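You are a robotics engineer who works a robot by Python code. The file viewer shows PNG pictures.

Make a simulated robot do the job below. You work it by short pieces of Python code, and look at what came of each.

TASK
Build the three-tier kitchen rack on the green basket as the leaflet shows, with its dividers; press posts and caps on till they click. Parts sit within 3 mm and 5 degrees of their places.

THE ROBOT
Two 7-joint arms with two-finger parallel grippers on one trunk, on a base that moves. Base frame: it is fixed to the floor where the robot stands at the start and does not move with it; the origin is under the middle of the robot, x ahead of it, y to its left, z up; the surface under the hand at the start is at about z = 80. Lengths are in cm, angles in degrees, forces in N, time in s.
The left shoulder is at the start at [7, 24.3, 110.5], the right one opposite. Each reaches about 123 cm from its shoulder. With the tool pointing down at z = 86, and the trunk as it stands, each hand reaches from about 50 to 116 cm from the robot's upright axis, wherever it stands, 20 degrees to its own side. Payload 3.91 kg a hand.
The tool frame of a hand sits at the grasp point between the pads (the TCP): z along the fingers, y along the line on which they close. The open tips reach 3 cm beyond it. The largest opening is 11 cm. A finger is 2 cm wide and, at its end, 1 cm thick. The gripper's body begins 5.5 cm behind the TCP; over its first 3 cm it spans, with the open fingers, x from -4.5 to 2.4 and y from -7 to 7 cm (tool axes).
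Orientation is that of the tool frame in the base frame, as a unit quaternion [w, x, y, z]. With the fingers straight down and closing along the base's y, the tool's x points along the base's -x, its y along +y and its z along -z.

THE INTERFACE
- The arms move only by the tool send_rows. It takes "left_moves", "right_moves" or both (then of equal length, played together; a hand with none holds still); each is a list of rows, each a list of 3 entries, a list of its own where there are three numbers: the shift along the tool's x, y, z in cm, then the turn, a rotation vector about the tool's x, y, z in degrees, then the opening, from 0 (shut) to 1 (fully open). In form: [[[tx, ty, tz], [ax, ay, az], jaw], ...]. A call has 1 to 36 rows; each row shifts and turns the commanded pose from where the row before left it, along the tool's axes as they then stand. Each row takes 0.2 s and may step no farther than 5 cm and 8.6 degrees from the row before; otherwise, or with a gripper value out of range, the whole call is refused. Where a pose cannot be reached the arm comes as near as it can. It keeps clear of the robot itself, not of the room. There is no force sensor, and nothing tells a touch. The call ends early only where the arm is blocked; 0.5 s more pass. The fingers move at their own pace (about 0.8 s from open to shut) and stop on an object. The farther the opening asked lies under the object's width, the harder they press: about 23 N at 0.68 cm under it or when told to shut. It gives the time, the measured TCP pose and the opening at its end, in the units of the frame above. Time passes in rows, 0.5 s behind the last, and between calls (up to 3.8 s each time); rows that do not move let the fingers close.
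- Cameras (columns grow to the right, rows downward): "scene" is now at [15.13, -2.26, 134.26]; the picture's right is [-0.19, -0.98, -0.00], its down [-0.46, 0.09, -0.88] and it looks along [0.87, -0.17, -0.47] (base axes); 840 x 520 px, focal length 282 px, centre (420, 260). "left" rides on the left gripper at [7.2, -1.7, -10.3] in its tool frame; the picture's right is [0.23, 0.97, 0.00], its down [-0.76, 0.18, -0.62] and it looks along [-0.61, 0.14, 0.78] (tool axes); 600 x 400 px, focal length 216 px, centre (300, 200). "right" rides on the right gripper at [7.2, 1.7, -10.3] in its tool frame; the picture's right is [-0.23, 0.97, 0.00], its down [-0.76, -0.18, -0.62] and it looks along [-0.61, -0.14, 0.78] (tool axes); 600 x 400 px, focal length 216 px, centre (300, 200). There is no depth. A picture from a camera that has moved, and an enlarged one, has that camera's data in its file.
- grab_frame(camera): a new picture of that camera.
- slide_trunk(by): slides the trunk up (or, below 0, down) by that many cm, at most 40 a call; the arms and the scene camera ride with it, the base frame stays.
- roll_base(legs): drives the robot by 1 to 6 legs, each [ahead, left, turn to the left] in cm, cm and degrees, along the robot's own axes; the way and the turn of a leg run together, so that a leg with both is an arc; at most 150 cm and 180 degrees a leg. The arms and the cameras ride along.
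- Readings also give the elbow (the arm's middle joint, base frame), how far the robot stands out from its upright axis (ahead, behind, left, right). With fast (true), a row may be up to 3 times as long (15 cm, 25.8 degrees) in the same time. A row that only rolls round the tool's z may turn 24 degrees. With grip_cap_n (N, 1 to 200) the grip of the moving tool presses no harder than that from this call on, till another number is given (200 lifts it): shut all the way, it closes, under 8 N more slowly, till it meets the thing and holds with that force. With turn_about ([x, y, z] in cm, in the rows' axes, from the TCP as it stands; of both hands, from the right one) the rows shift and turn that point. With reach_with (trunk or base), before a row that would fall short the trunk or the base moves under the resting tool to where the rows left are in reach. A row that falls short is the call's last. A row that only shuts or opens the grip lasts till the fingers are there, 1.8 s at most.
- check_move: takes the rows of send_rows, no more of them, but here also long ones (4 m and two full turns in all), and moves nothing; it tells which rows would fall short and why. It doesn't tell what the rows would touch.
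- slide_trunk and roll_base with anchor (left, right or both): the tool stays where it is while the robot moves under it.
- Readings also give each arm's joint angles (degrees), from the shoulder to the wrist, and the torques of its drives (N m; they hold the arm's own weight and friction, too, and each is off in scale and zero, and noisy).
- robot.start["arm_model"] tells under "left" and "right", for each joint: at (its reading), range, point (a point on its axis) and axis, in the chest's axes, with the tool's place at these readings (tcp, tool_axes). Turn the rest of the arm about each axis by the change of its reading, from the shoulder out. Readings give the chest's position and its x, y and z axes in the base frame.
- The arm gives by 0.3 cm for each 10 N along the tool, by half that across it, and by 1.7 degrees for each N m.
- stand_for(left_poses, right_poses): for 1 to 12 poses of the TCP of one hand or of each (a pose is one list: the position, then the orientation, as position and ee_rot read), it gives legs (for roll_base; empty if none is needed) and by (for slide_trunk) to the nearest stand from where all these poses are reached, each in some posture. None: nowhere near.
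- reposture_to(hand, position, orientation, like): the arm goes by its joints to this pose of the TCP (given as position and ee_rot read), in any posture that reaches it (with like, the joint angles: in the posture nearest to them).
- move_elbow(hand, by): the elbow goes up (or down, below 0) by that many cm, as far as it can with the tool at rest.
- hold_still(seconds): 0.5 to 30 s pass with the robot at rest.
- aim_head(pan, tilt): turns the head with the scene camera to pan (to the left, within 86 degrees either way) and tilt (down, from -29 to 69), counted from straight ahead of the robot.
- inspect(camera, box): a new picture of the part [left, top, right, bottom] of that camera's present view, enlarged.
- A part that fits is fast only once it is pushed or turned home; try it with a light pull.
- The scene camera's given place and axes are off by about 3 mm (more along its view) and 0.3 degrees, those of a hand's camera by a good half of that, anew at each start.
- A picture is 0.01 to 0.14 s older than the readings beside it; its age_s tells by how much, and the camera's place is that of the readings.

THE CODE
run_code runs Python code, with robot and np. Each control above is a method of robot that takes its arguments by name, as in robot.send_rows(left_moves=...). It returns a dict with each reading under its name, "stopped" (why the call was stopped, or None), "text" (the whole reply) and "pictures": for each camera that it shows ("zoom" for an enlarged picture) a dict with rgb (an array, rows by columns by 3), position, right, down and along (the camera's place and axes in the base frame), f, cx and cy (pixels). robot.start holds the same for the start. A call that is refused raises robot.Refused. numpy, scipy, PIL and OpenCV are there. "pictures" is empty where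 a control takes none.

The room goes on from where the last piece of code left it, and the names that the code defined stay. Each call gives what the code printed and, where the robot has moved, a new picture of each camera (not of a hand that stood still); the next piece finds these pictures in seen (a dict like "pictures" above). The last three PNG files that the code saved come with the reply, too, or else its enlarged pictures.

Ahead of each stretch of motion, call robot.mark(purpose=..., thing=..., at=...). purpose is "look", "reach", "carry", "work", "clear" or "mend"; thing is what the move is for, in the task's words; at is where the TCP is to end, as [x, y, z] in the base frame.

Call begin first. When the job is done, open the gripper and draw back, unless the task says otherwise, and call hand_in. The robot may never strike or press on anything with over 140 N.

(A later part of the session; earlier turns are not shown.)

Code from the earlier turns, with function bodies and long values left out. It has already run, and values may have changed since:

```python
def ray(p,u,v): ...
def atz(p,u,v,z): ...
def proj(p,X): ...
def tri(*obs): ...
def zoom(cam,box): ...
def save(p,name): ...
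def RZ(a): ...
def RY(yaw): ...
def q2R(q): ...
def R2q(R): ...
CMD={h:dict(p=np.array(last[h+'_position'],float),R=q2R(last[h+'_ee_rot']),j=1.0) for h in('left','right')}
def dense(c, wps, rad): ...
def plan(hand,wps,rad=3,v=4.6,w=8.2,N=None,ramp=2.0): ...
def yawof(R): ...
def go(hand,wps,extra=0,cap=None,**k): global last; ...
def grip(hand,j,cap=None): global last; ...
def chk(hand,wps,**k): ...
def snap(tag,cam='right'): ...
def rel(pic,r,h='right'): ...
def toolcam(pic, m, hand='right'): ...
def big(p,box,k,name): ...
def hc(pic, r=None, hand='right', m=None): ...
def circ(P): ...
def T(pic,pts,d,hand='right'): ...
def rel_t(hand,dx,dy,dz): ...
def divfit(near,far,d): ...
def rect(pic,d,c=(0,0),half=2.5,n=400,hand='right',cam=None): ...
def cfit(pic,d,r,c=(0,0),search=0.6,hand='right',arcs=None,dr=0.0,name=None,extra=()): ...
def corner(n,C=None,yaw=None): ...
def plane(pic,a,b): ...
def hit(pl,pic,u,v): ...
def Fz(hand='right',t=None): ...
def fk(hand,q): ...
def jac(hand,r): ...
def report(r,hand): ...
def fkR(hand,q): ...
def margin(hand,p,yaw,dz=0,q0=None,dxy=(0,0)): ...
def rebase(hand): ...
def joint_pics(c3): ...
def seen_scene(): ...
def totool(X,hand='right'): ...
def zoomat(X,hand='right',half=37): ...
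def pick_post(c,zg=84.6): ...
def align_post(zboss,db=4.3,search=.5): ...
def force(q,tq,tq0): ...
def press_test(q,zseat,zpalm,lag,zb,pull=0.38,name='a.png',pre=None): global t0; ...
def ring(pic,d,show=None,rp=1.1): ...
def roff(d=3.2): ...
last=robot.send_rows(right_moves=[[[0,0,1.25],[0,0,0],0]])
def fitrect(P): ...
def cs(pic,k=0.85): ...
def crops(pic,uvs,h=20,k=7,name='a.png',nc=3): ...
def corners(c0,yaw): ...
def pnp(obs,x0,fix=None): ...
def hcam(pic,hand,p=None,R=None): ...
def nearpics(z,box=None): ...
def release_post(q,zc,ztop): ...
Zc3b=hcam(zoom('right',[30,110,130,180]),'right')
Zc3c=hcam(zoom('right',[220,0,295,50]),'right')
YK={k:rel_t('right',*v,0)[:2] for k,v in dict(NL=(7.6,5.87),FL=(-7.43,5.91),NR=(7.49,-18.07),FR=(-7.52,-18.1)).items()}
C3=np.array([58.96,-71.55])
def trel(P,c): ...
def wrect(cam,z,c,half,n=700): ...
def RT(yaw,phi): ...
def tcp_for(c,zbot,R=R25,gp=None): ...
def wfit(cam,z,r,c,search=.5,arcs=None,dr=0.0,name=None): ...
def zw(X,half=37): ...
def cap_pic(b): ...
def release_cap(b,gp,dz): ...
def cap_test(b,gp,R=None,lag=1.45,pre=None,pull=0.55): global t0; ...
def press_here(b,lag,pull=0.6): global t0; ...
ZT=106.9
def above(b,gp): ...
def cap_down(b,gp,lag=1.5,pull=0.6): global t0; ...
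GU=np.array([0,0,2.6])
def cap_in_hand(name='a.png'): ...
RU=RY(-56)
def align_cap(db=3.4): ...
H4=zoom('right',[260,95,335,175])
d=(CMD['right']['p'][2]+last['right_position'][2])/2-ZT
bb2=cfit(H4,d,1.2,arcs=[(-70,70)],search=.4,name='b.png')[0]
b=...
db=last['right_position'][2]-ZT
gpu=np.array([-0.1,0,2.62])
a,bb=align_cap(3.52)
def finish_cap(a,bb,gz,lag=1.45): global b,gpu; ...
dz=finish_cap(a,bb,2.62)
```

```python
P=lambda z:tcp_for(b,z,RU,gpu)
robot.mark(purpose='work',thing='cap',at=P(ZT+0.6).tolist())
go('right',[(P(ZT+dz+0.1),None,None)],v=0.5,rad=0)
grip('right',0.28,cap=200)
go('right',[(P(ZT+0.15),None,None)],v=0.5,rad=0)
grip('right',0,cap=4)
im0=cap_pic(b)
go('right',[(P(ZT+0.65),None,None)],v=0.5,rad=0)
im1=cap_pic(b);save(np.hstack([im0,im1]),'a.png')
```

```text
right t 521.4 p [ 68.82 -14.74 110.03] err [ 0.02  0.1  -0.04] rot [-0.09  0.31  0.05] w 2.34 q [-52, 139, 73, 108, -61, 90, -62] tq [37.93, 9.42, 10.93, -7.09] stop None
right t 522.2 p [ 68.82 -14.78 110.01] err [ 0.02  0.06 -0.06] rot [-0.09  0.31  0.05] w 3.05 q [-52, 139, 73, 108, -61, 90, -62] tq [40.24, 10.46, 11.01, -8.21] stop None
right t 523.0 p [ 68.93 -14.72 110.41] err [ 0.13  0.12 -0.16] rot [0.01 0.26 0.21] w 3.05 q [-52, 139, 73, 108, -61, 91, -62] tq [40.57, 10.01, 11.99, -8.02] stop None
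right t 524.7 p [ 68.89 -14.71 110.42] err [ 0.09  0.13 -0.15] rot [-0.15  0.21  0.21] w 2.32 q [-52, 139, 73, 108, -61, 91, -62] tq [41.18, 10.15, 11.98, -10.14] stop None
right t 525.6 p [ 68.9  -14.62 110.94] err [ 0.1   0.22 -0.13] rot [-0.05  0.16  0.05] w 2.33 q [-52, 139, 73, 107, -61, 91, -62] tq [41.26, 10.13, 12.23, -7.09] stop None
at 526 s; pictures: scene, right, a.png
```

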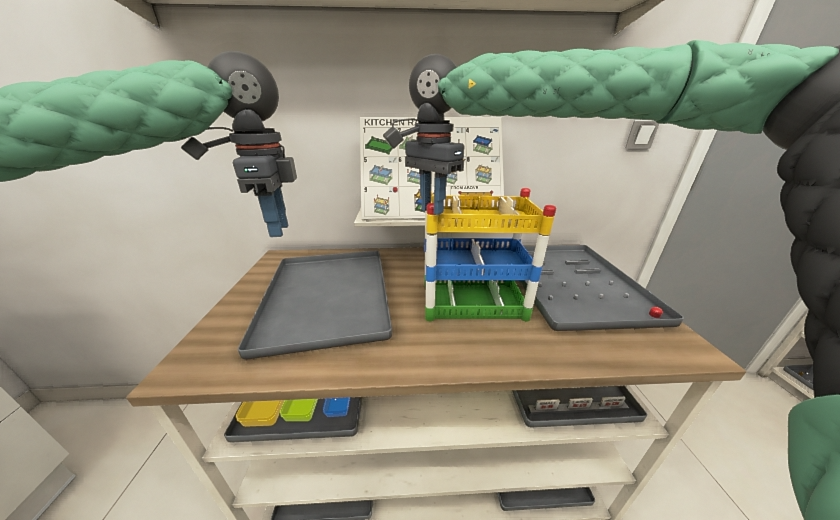

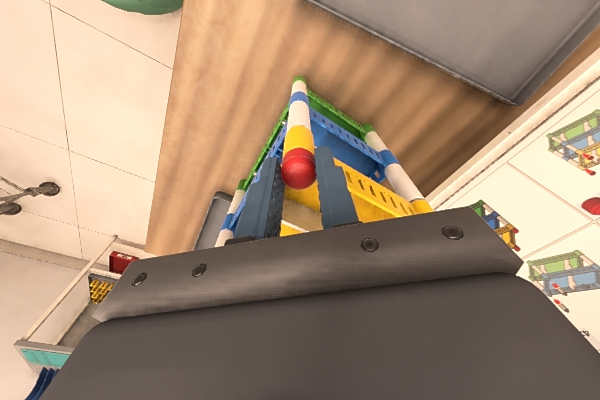

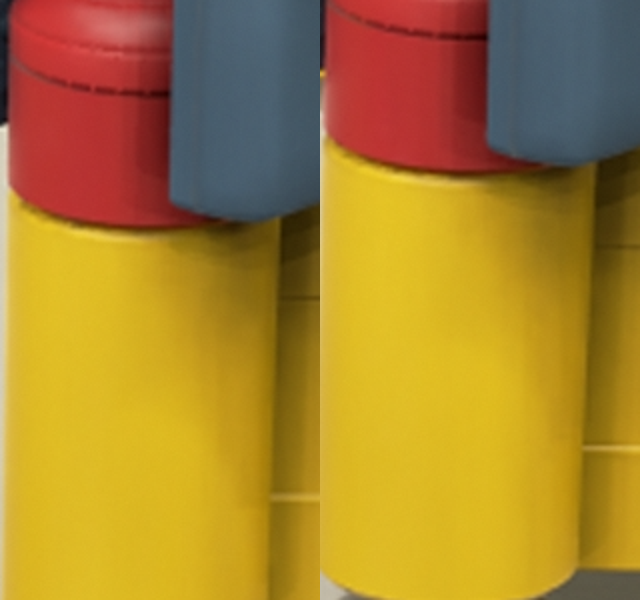

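```python
YK['NL']=b.copy()
release_cap(b,gpu,0.0)
c3,_,_=wfit(Zc3c,81.7,1.22,C3,search=.6,name='b.png');print(c3)
im=wrect(Zc3b,82.6,c3,5)
for k in range(0,700,70): im[k,::4]=255;im[::4,k]=255
save(im,'a.png')
```

```text
right t 526.4 p [ 68.9  -14.76 110.45] err [ 0.1   0.08 -0.05] rot [-0.2   0.11  0.21] w 2.33 q [-52, 139, 73, 108, -61, 90, -62] tq [40.35, 10.81, 12.53, -7.24] stop None
right t 526.9 p [ 68.86 -14.76 110.39] err [ 0.06  0.08 -0.11] rot [-0.3   0.16  0.21] w 3.52 q [-52, 139, 73, 108, -61, 90, -62] tq [38.72, 10.41, 11.96, -7.23] stop None
[ 59.44 -71.01]
at 527 s; pictures: scene, right, b.png, a.png
```

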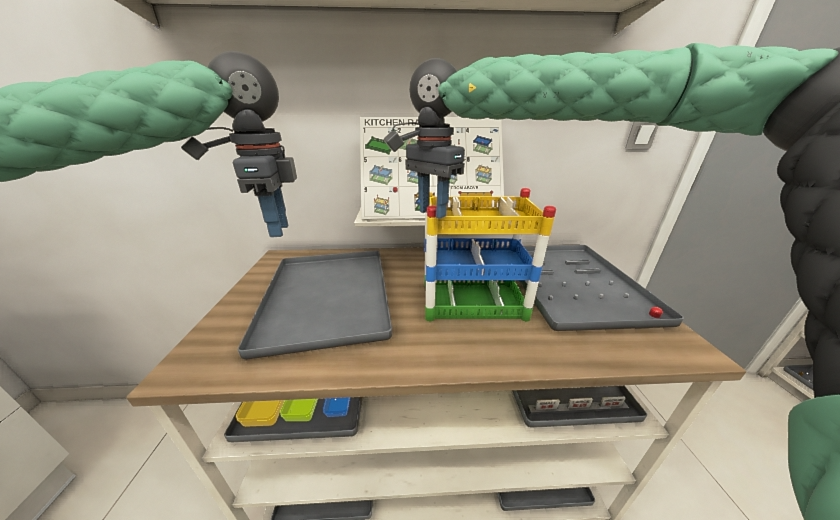

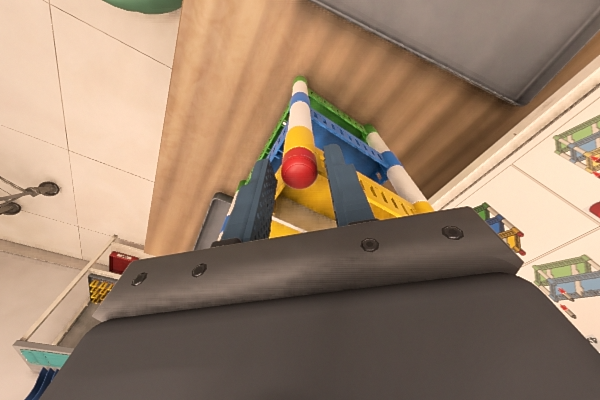

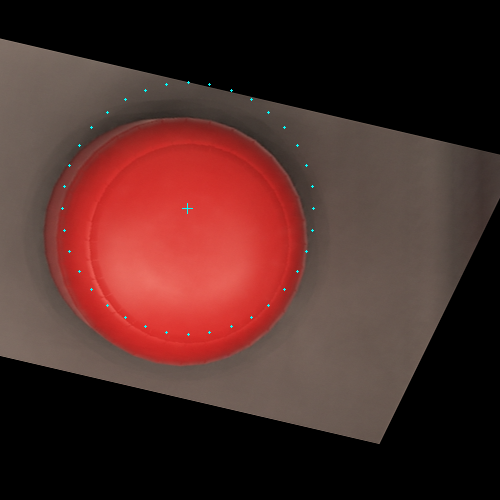

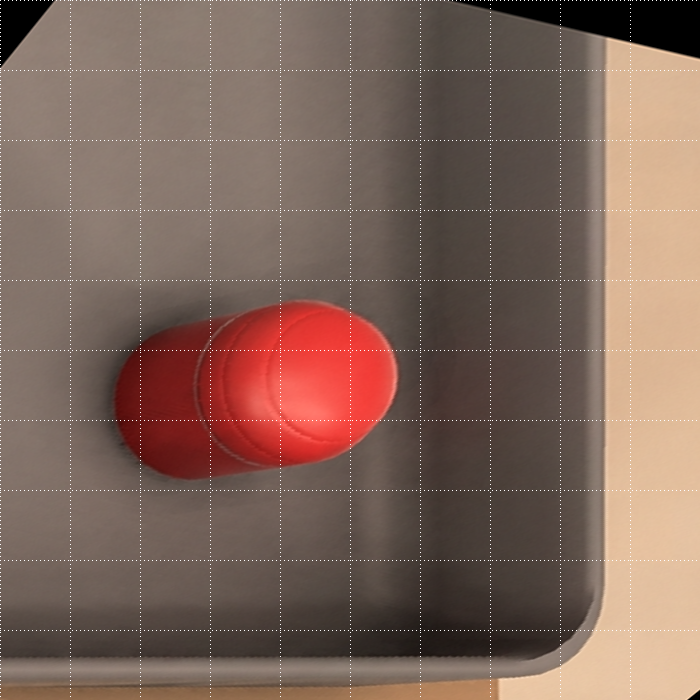

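```python
C3=np.array([59.15,-70.95]);p=CMD['right']['p'].copy()
robot.mark(purpose='reach',thing='cap',at=tcp_for(C3,80.3,RU,GU).tolist())
w=[((p[0],p[1],113.6),None,.32),((64,-45,113.6),None,.3),((59.5,-69,96),None,.3),(tcp_for(C3,83.8,RU,GU),None,.3)]
go('right',w,rad=[1.2,4,3])
Z=zw((*C3,81.7),45);c3,r3,_=wfit(Z,82.08,0.98,C3,dr=.04,name='a.png')
cb,_,_=wfit(Z,80.33,1.2,c3,arcs=[(160,290)],search=.4,name='b.png');print(c3,cb)
```

```text
right t 531.5 p [ 59.1  -70.84  87.23] err [-0.05  0.11 -0.07] rot [-0.15  0.21 -0.36] w 3.36 q [-42, 88, 49, 105, -90, 97, -110] tq [17.6, 33.13, 13.34, 2.3] stop None
[ 59.19 -71.18] [ 59.16 -71.05]
at 532 s; pictures: scene, right, a.png, b.png
```

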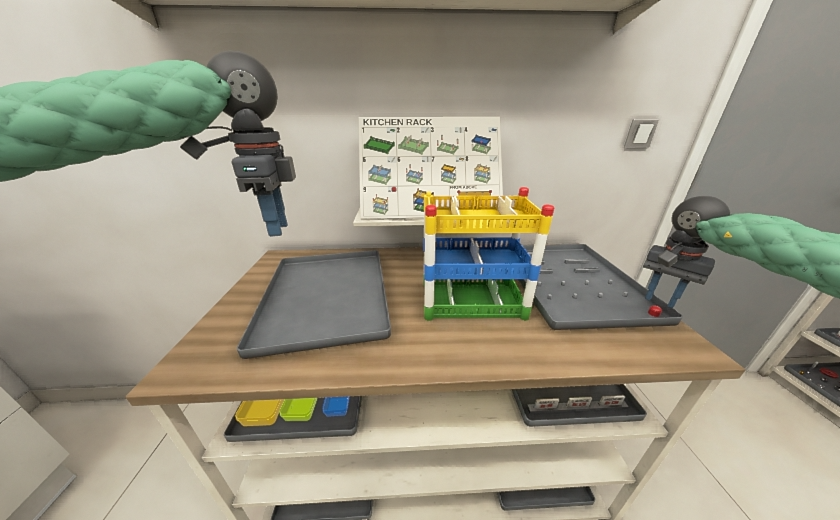

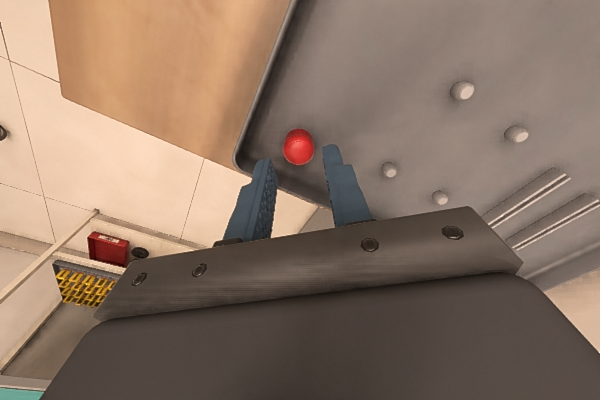

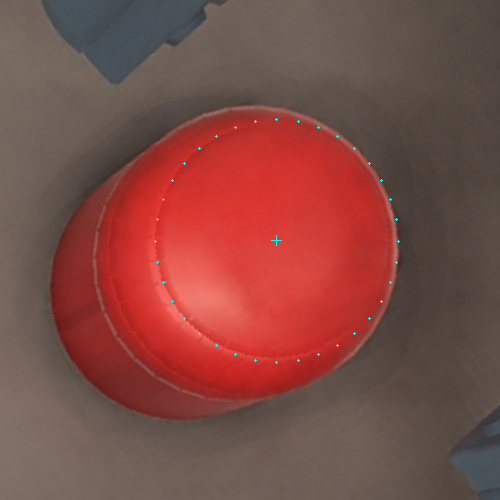

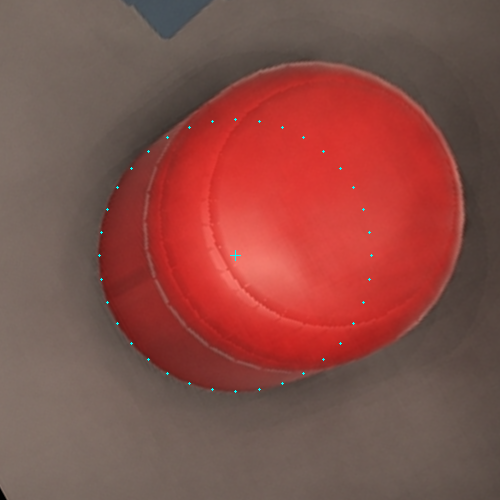

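```python
c3=(c3+cb)/2
go('right',[(tcp_for(c3,82.8,RU,GU),None,.29),(tcp_for(c3,80.52,RU,GU),None,.29)],v=1.4,rad=1)
grip('right',0,cap=200)
db=(last['right_position'][2]+CMD['right']['p'][2])/2-80.33;print('db',db)
if last['right_gripper_width']>2.0:
    gpu=np.array([-0.05,0,db-0.9])
    robot.mark(purpose='carry',thing='cap',at=tcp_for(YK['FL'],ZT,RU,gpu).tolist())
    go('right',[(tcp_for(c3,86,RU,gpu),None,None),((68,-54,114.8),None,None),((73,-38,115),None,None),(tcp_for(YK['FL'],110.8,RU,gpu),None,None),(tcp_for(YK['FL'],109.3,RU,gpu),None,None)],rad=2.5)
    a,bb=align_cap(db)
```

```text
right t 532.8 p [ 59.2  -70.96  84.05] err [0.02 0.16 0.03] rot [-0.2   0.36 -0.31] w 3.14 q [-44, 88, 47, 105, -91, 94, -110] tq [18.0, 32.25, 14.39, 0.14] stop None
right t 533.8 p [ 59.16 -71.07  84.07] err [-0.02  0.05  0.05] rot [-0.21 -0.15 -0.31] w 2.26 q [-43, 87, 47, 105, -92, 93, -110] tq [18.08, 33.99, 14.09, -0.08] stop None
db 3.714999999999989
right t 538.7 p [ 83.95 -17.32 112.83] err [ 0.39  0.22 -0.18] rot [-0.31 -0.09 -0.31] w 2.26 q [-56, 146, 72, 85, -64, 94, -76] tq [48.17, 7.5, 11.14, -6.72] stop None
[ 0.03 -0.02] [-0.05 -0.39] [-0.07 -0.36] 6.0224999999999795
at 539 s; pictures: scene, right, a.png, b.png
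```

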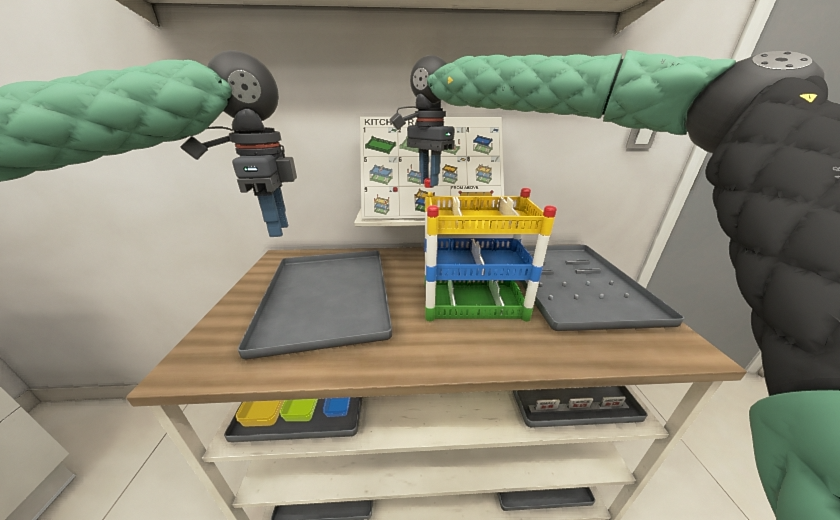

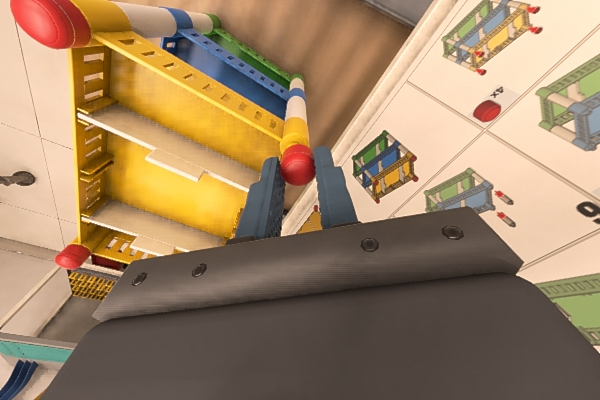

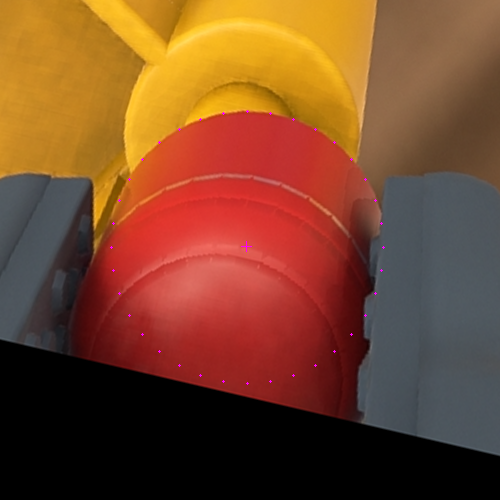

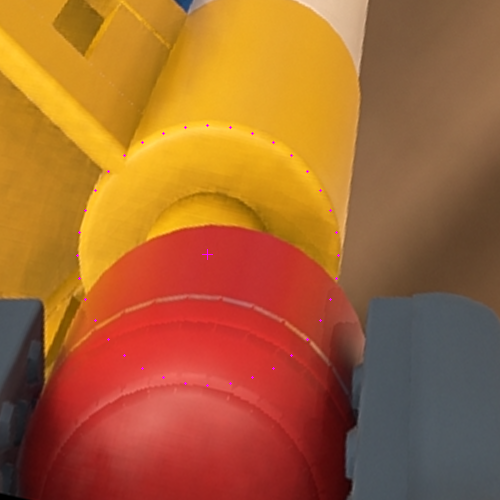

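```python
dz=finish_cap(a,np.array([-0.08,-0.17]),db-0.9,lag=1.55)
```

```text
right t 540.2 p [ 83.85 -17.68 112.18] err [ 0.35  0.03 -0.08] rot [-0.31 -0.09 -0.31] w 2.26 q [-56, 146, 71, 86, -64, 94, -76] tq [48.39, 8.49, 11.87, -6.84] stop None
[0.05 0.01]
right t 541.7 p [ 83.58 -17.58 110.74] err [0.09 0.09 0.  ] rot [-0.31 -0.09 -0.31] w 2.26 q [-57, 145, 71, 87, -64, 92, -76] tq [46.49, 8.66, 10.71, -7.37] stop None
right t 543.0 p [ 83.51 -17.57 110.32] err [0.02 0.1  1.25] rot [-0.22 -0.66 -0.31] w 2.28 q [-58, 145, 71, 87, -65, 92, -76] tq [26.78, 8.79, 1.32, -2.61] stop None
F 28.2
dz -0.3
right t 544.4 p [ 83.55 -17.61 110.33] err [0.06 0.06 0.01] rot [-0.01 -0.26 -0.31] w 2.27 q [-57, 145, 71, 87, -64, 92, -76] tq [47.01, 7.09, 12.06, -5.42] stop None
right t 545.3 p [ 83.75 -17.7  110.77] err [ 0.26 -0.03 -0.15] rot [ 0.21  0.15 -0.31] w 2.33 q [-57, 145, 71, 86, -64, 92, -76] tq [49.28, 8.14, 13.18, -7.51] stop None
at 545 s; pictures: scene, right, b.png, a.png
```

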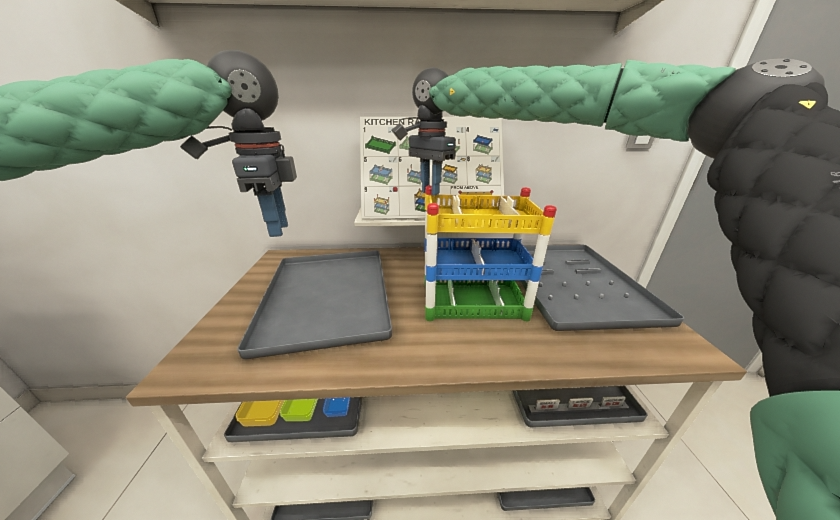

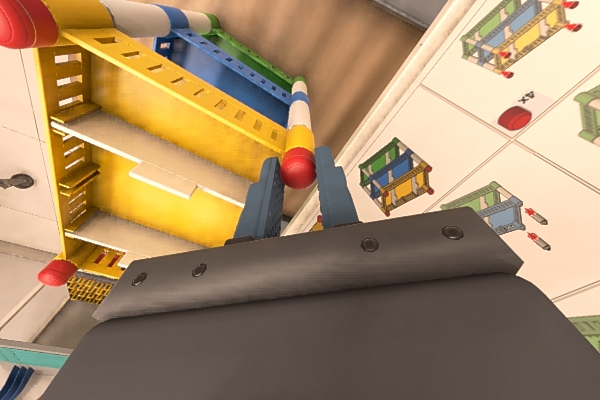

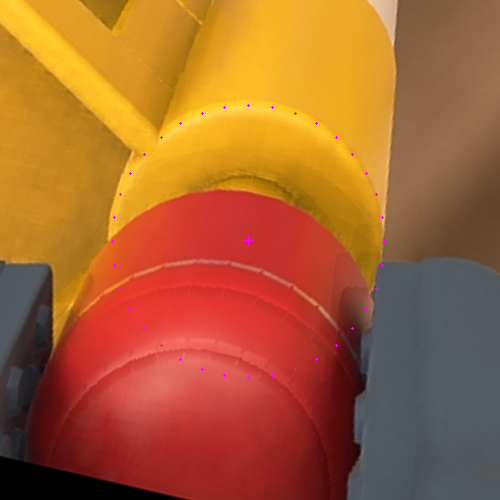

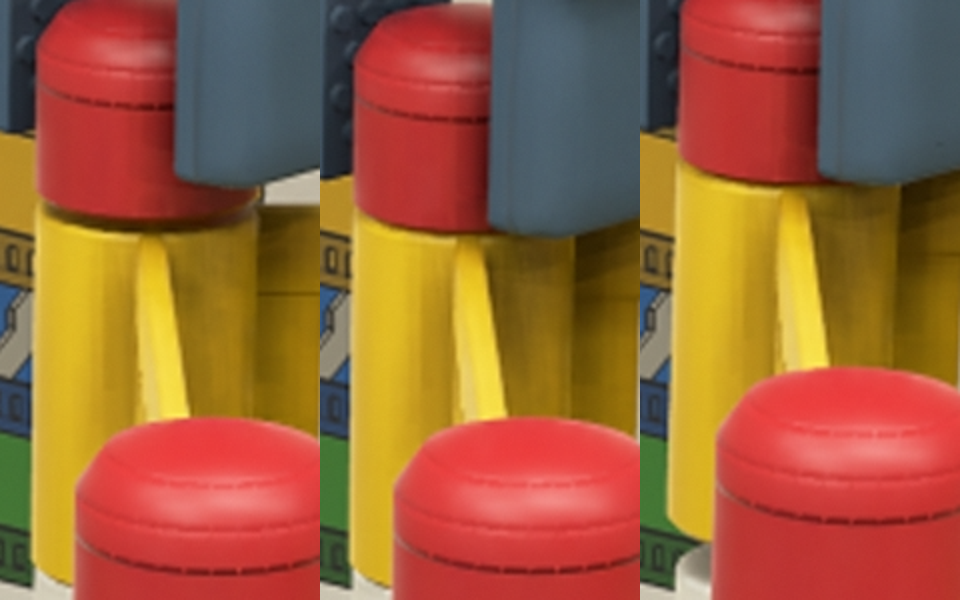

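```python
release_cap(b,gpu,dz+0.03)
p=CMD['right']['p'].copy()
robot.mark(purpose='clear',thing='cap',at=[66,-58,116])
go('right',[((p[0],p[1],115),None,.35),((74,-36,116.5),None,.7),((66,-58,116),None,1.0)],rad=1.5)
ZF=zoom('scene',[410,180,570,330]);save(ZF,'a.png')
Z1=zoom('scene',[415,180,565,260]);save(Z1,'b.png');Z2=zoom('scene',[415,245,555,330]);save(Z2,'c.png')
```

```text
right t 546.1 p [ 83.76 -17.68 110.31] err [ 0.27 -0.01 -0.12] rot [ 0.01  0.51 -0.36] w 2.33 q [-57, 145, 71, 87, -64, 92, -76] tq [50.16, 8.97, 10.55, -7.35] stop None
right t 546.9 p [ 83.66 -17.6  110.26] err [ 0.17  0.07 -0.17] rot [-0.15 -0.05 -0.31] w 3.52 q [-57, 145, 71, 87, -64, 92, -76] tq [46.74, 7.81, 12.74, -8.76] stop None
right t 550.5 p [ 66.09 -57.8  115.99] err [ 0.09  0.2  -0.01] rot [-0.25  0.26 -0.21] w 10.74 q [-35, 110, 58, 97, -71, 108, -99] tq [26.15, 31.61, 11.32, -3.37] stop None
at 551 s; pictures: scene, right, a.png, b.png, c.png
```

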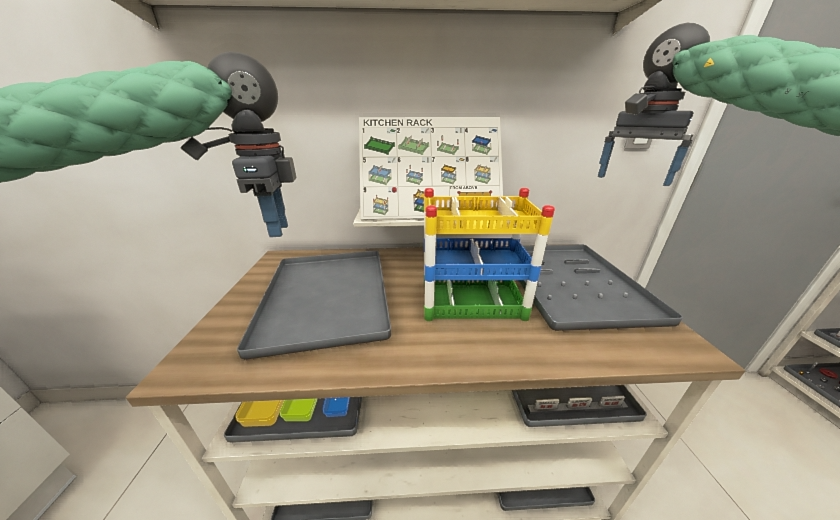

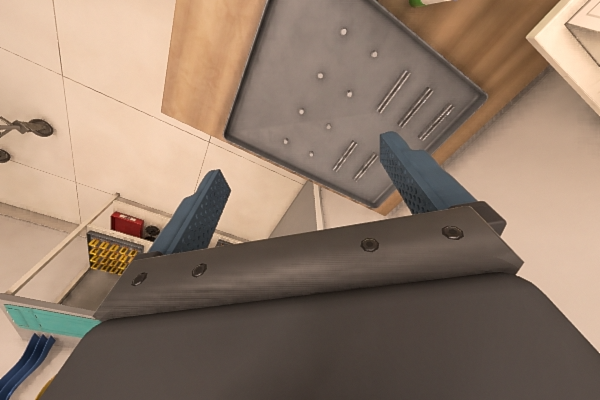

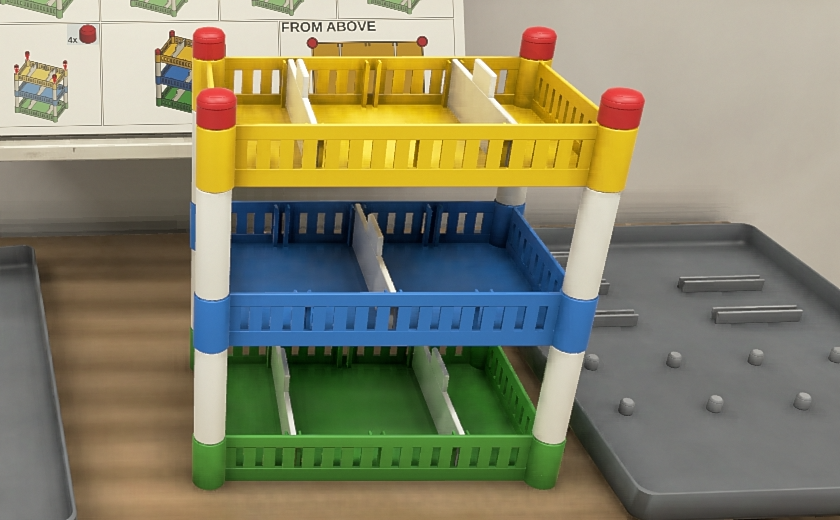

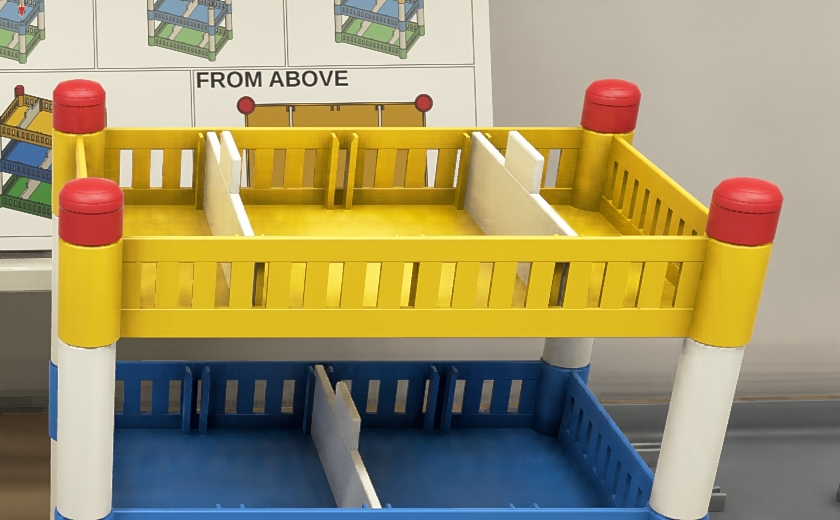

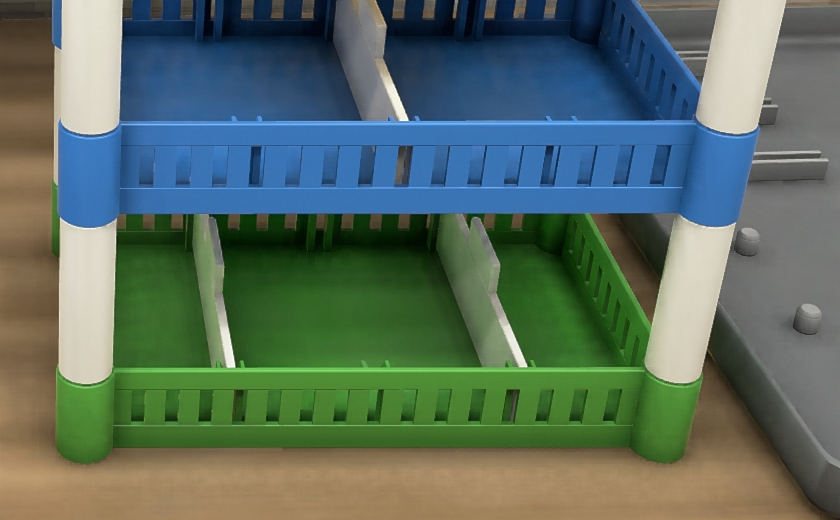

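```python
C=cs(Z1)
ob=[(C,0,(91,191),1),(C,1,(748,190),1),(C,2,(80,88),1),(C,3,(612,88),1)]
xb,Pb,r_=pnp(ob,[74,-28,108.8,0,0,-11]);print(xb,Pb,r_)
save(zoom('scene',[358,115,506,190]),'a.png')
save(zoom('scene',[490,225,550,295]),'b.png')
save(zoom('scene',[410,200,470,300]),'c.png')
```

```text
[ 74.01 -27.93 108.89   0.01  -0.24 -10.79] [[ 68.89 -14.73 108.86]
 [ 64.4  -38.31 108.86]
 [ 83.63 -17.54 108.93]
 [ 79.13 -41.12 108.92]] [ 0.6 -0.2 -0.5  0.1 -0.9  0.3  0.8 -0.2]
at 551 s; pictures: a.png, b.png, c.png
```

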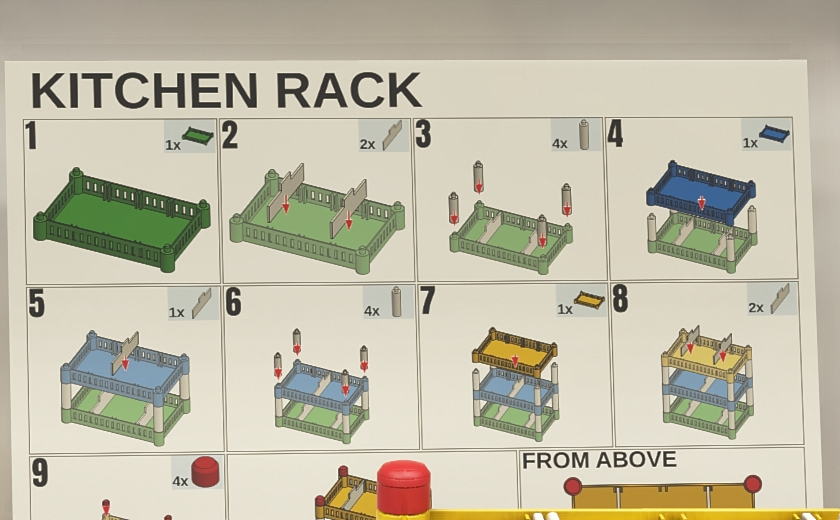

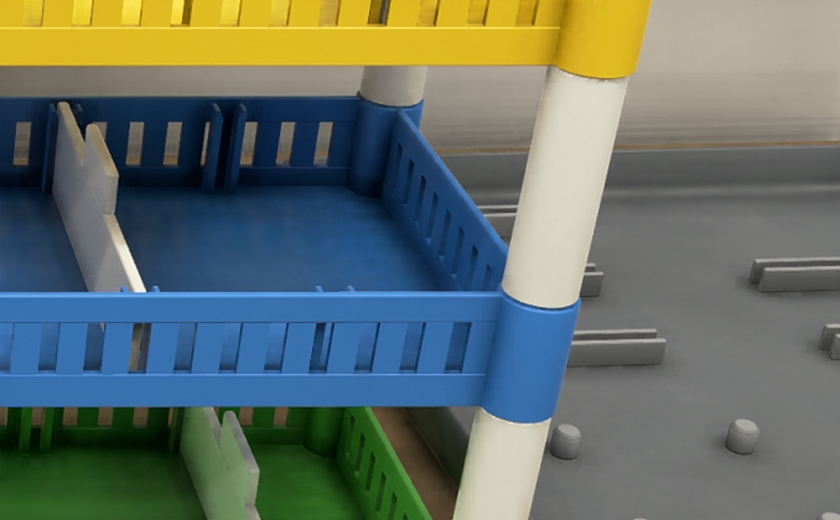

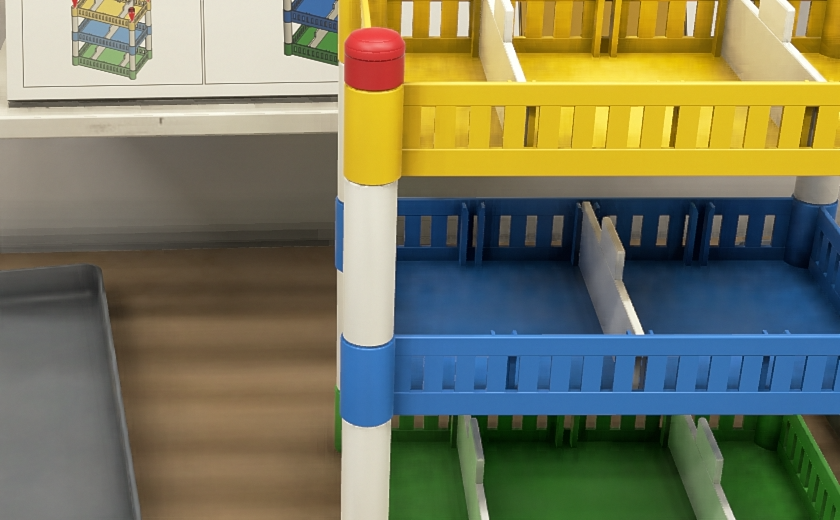

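Request:
hand_in()

```text
Handed in.
```

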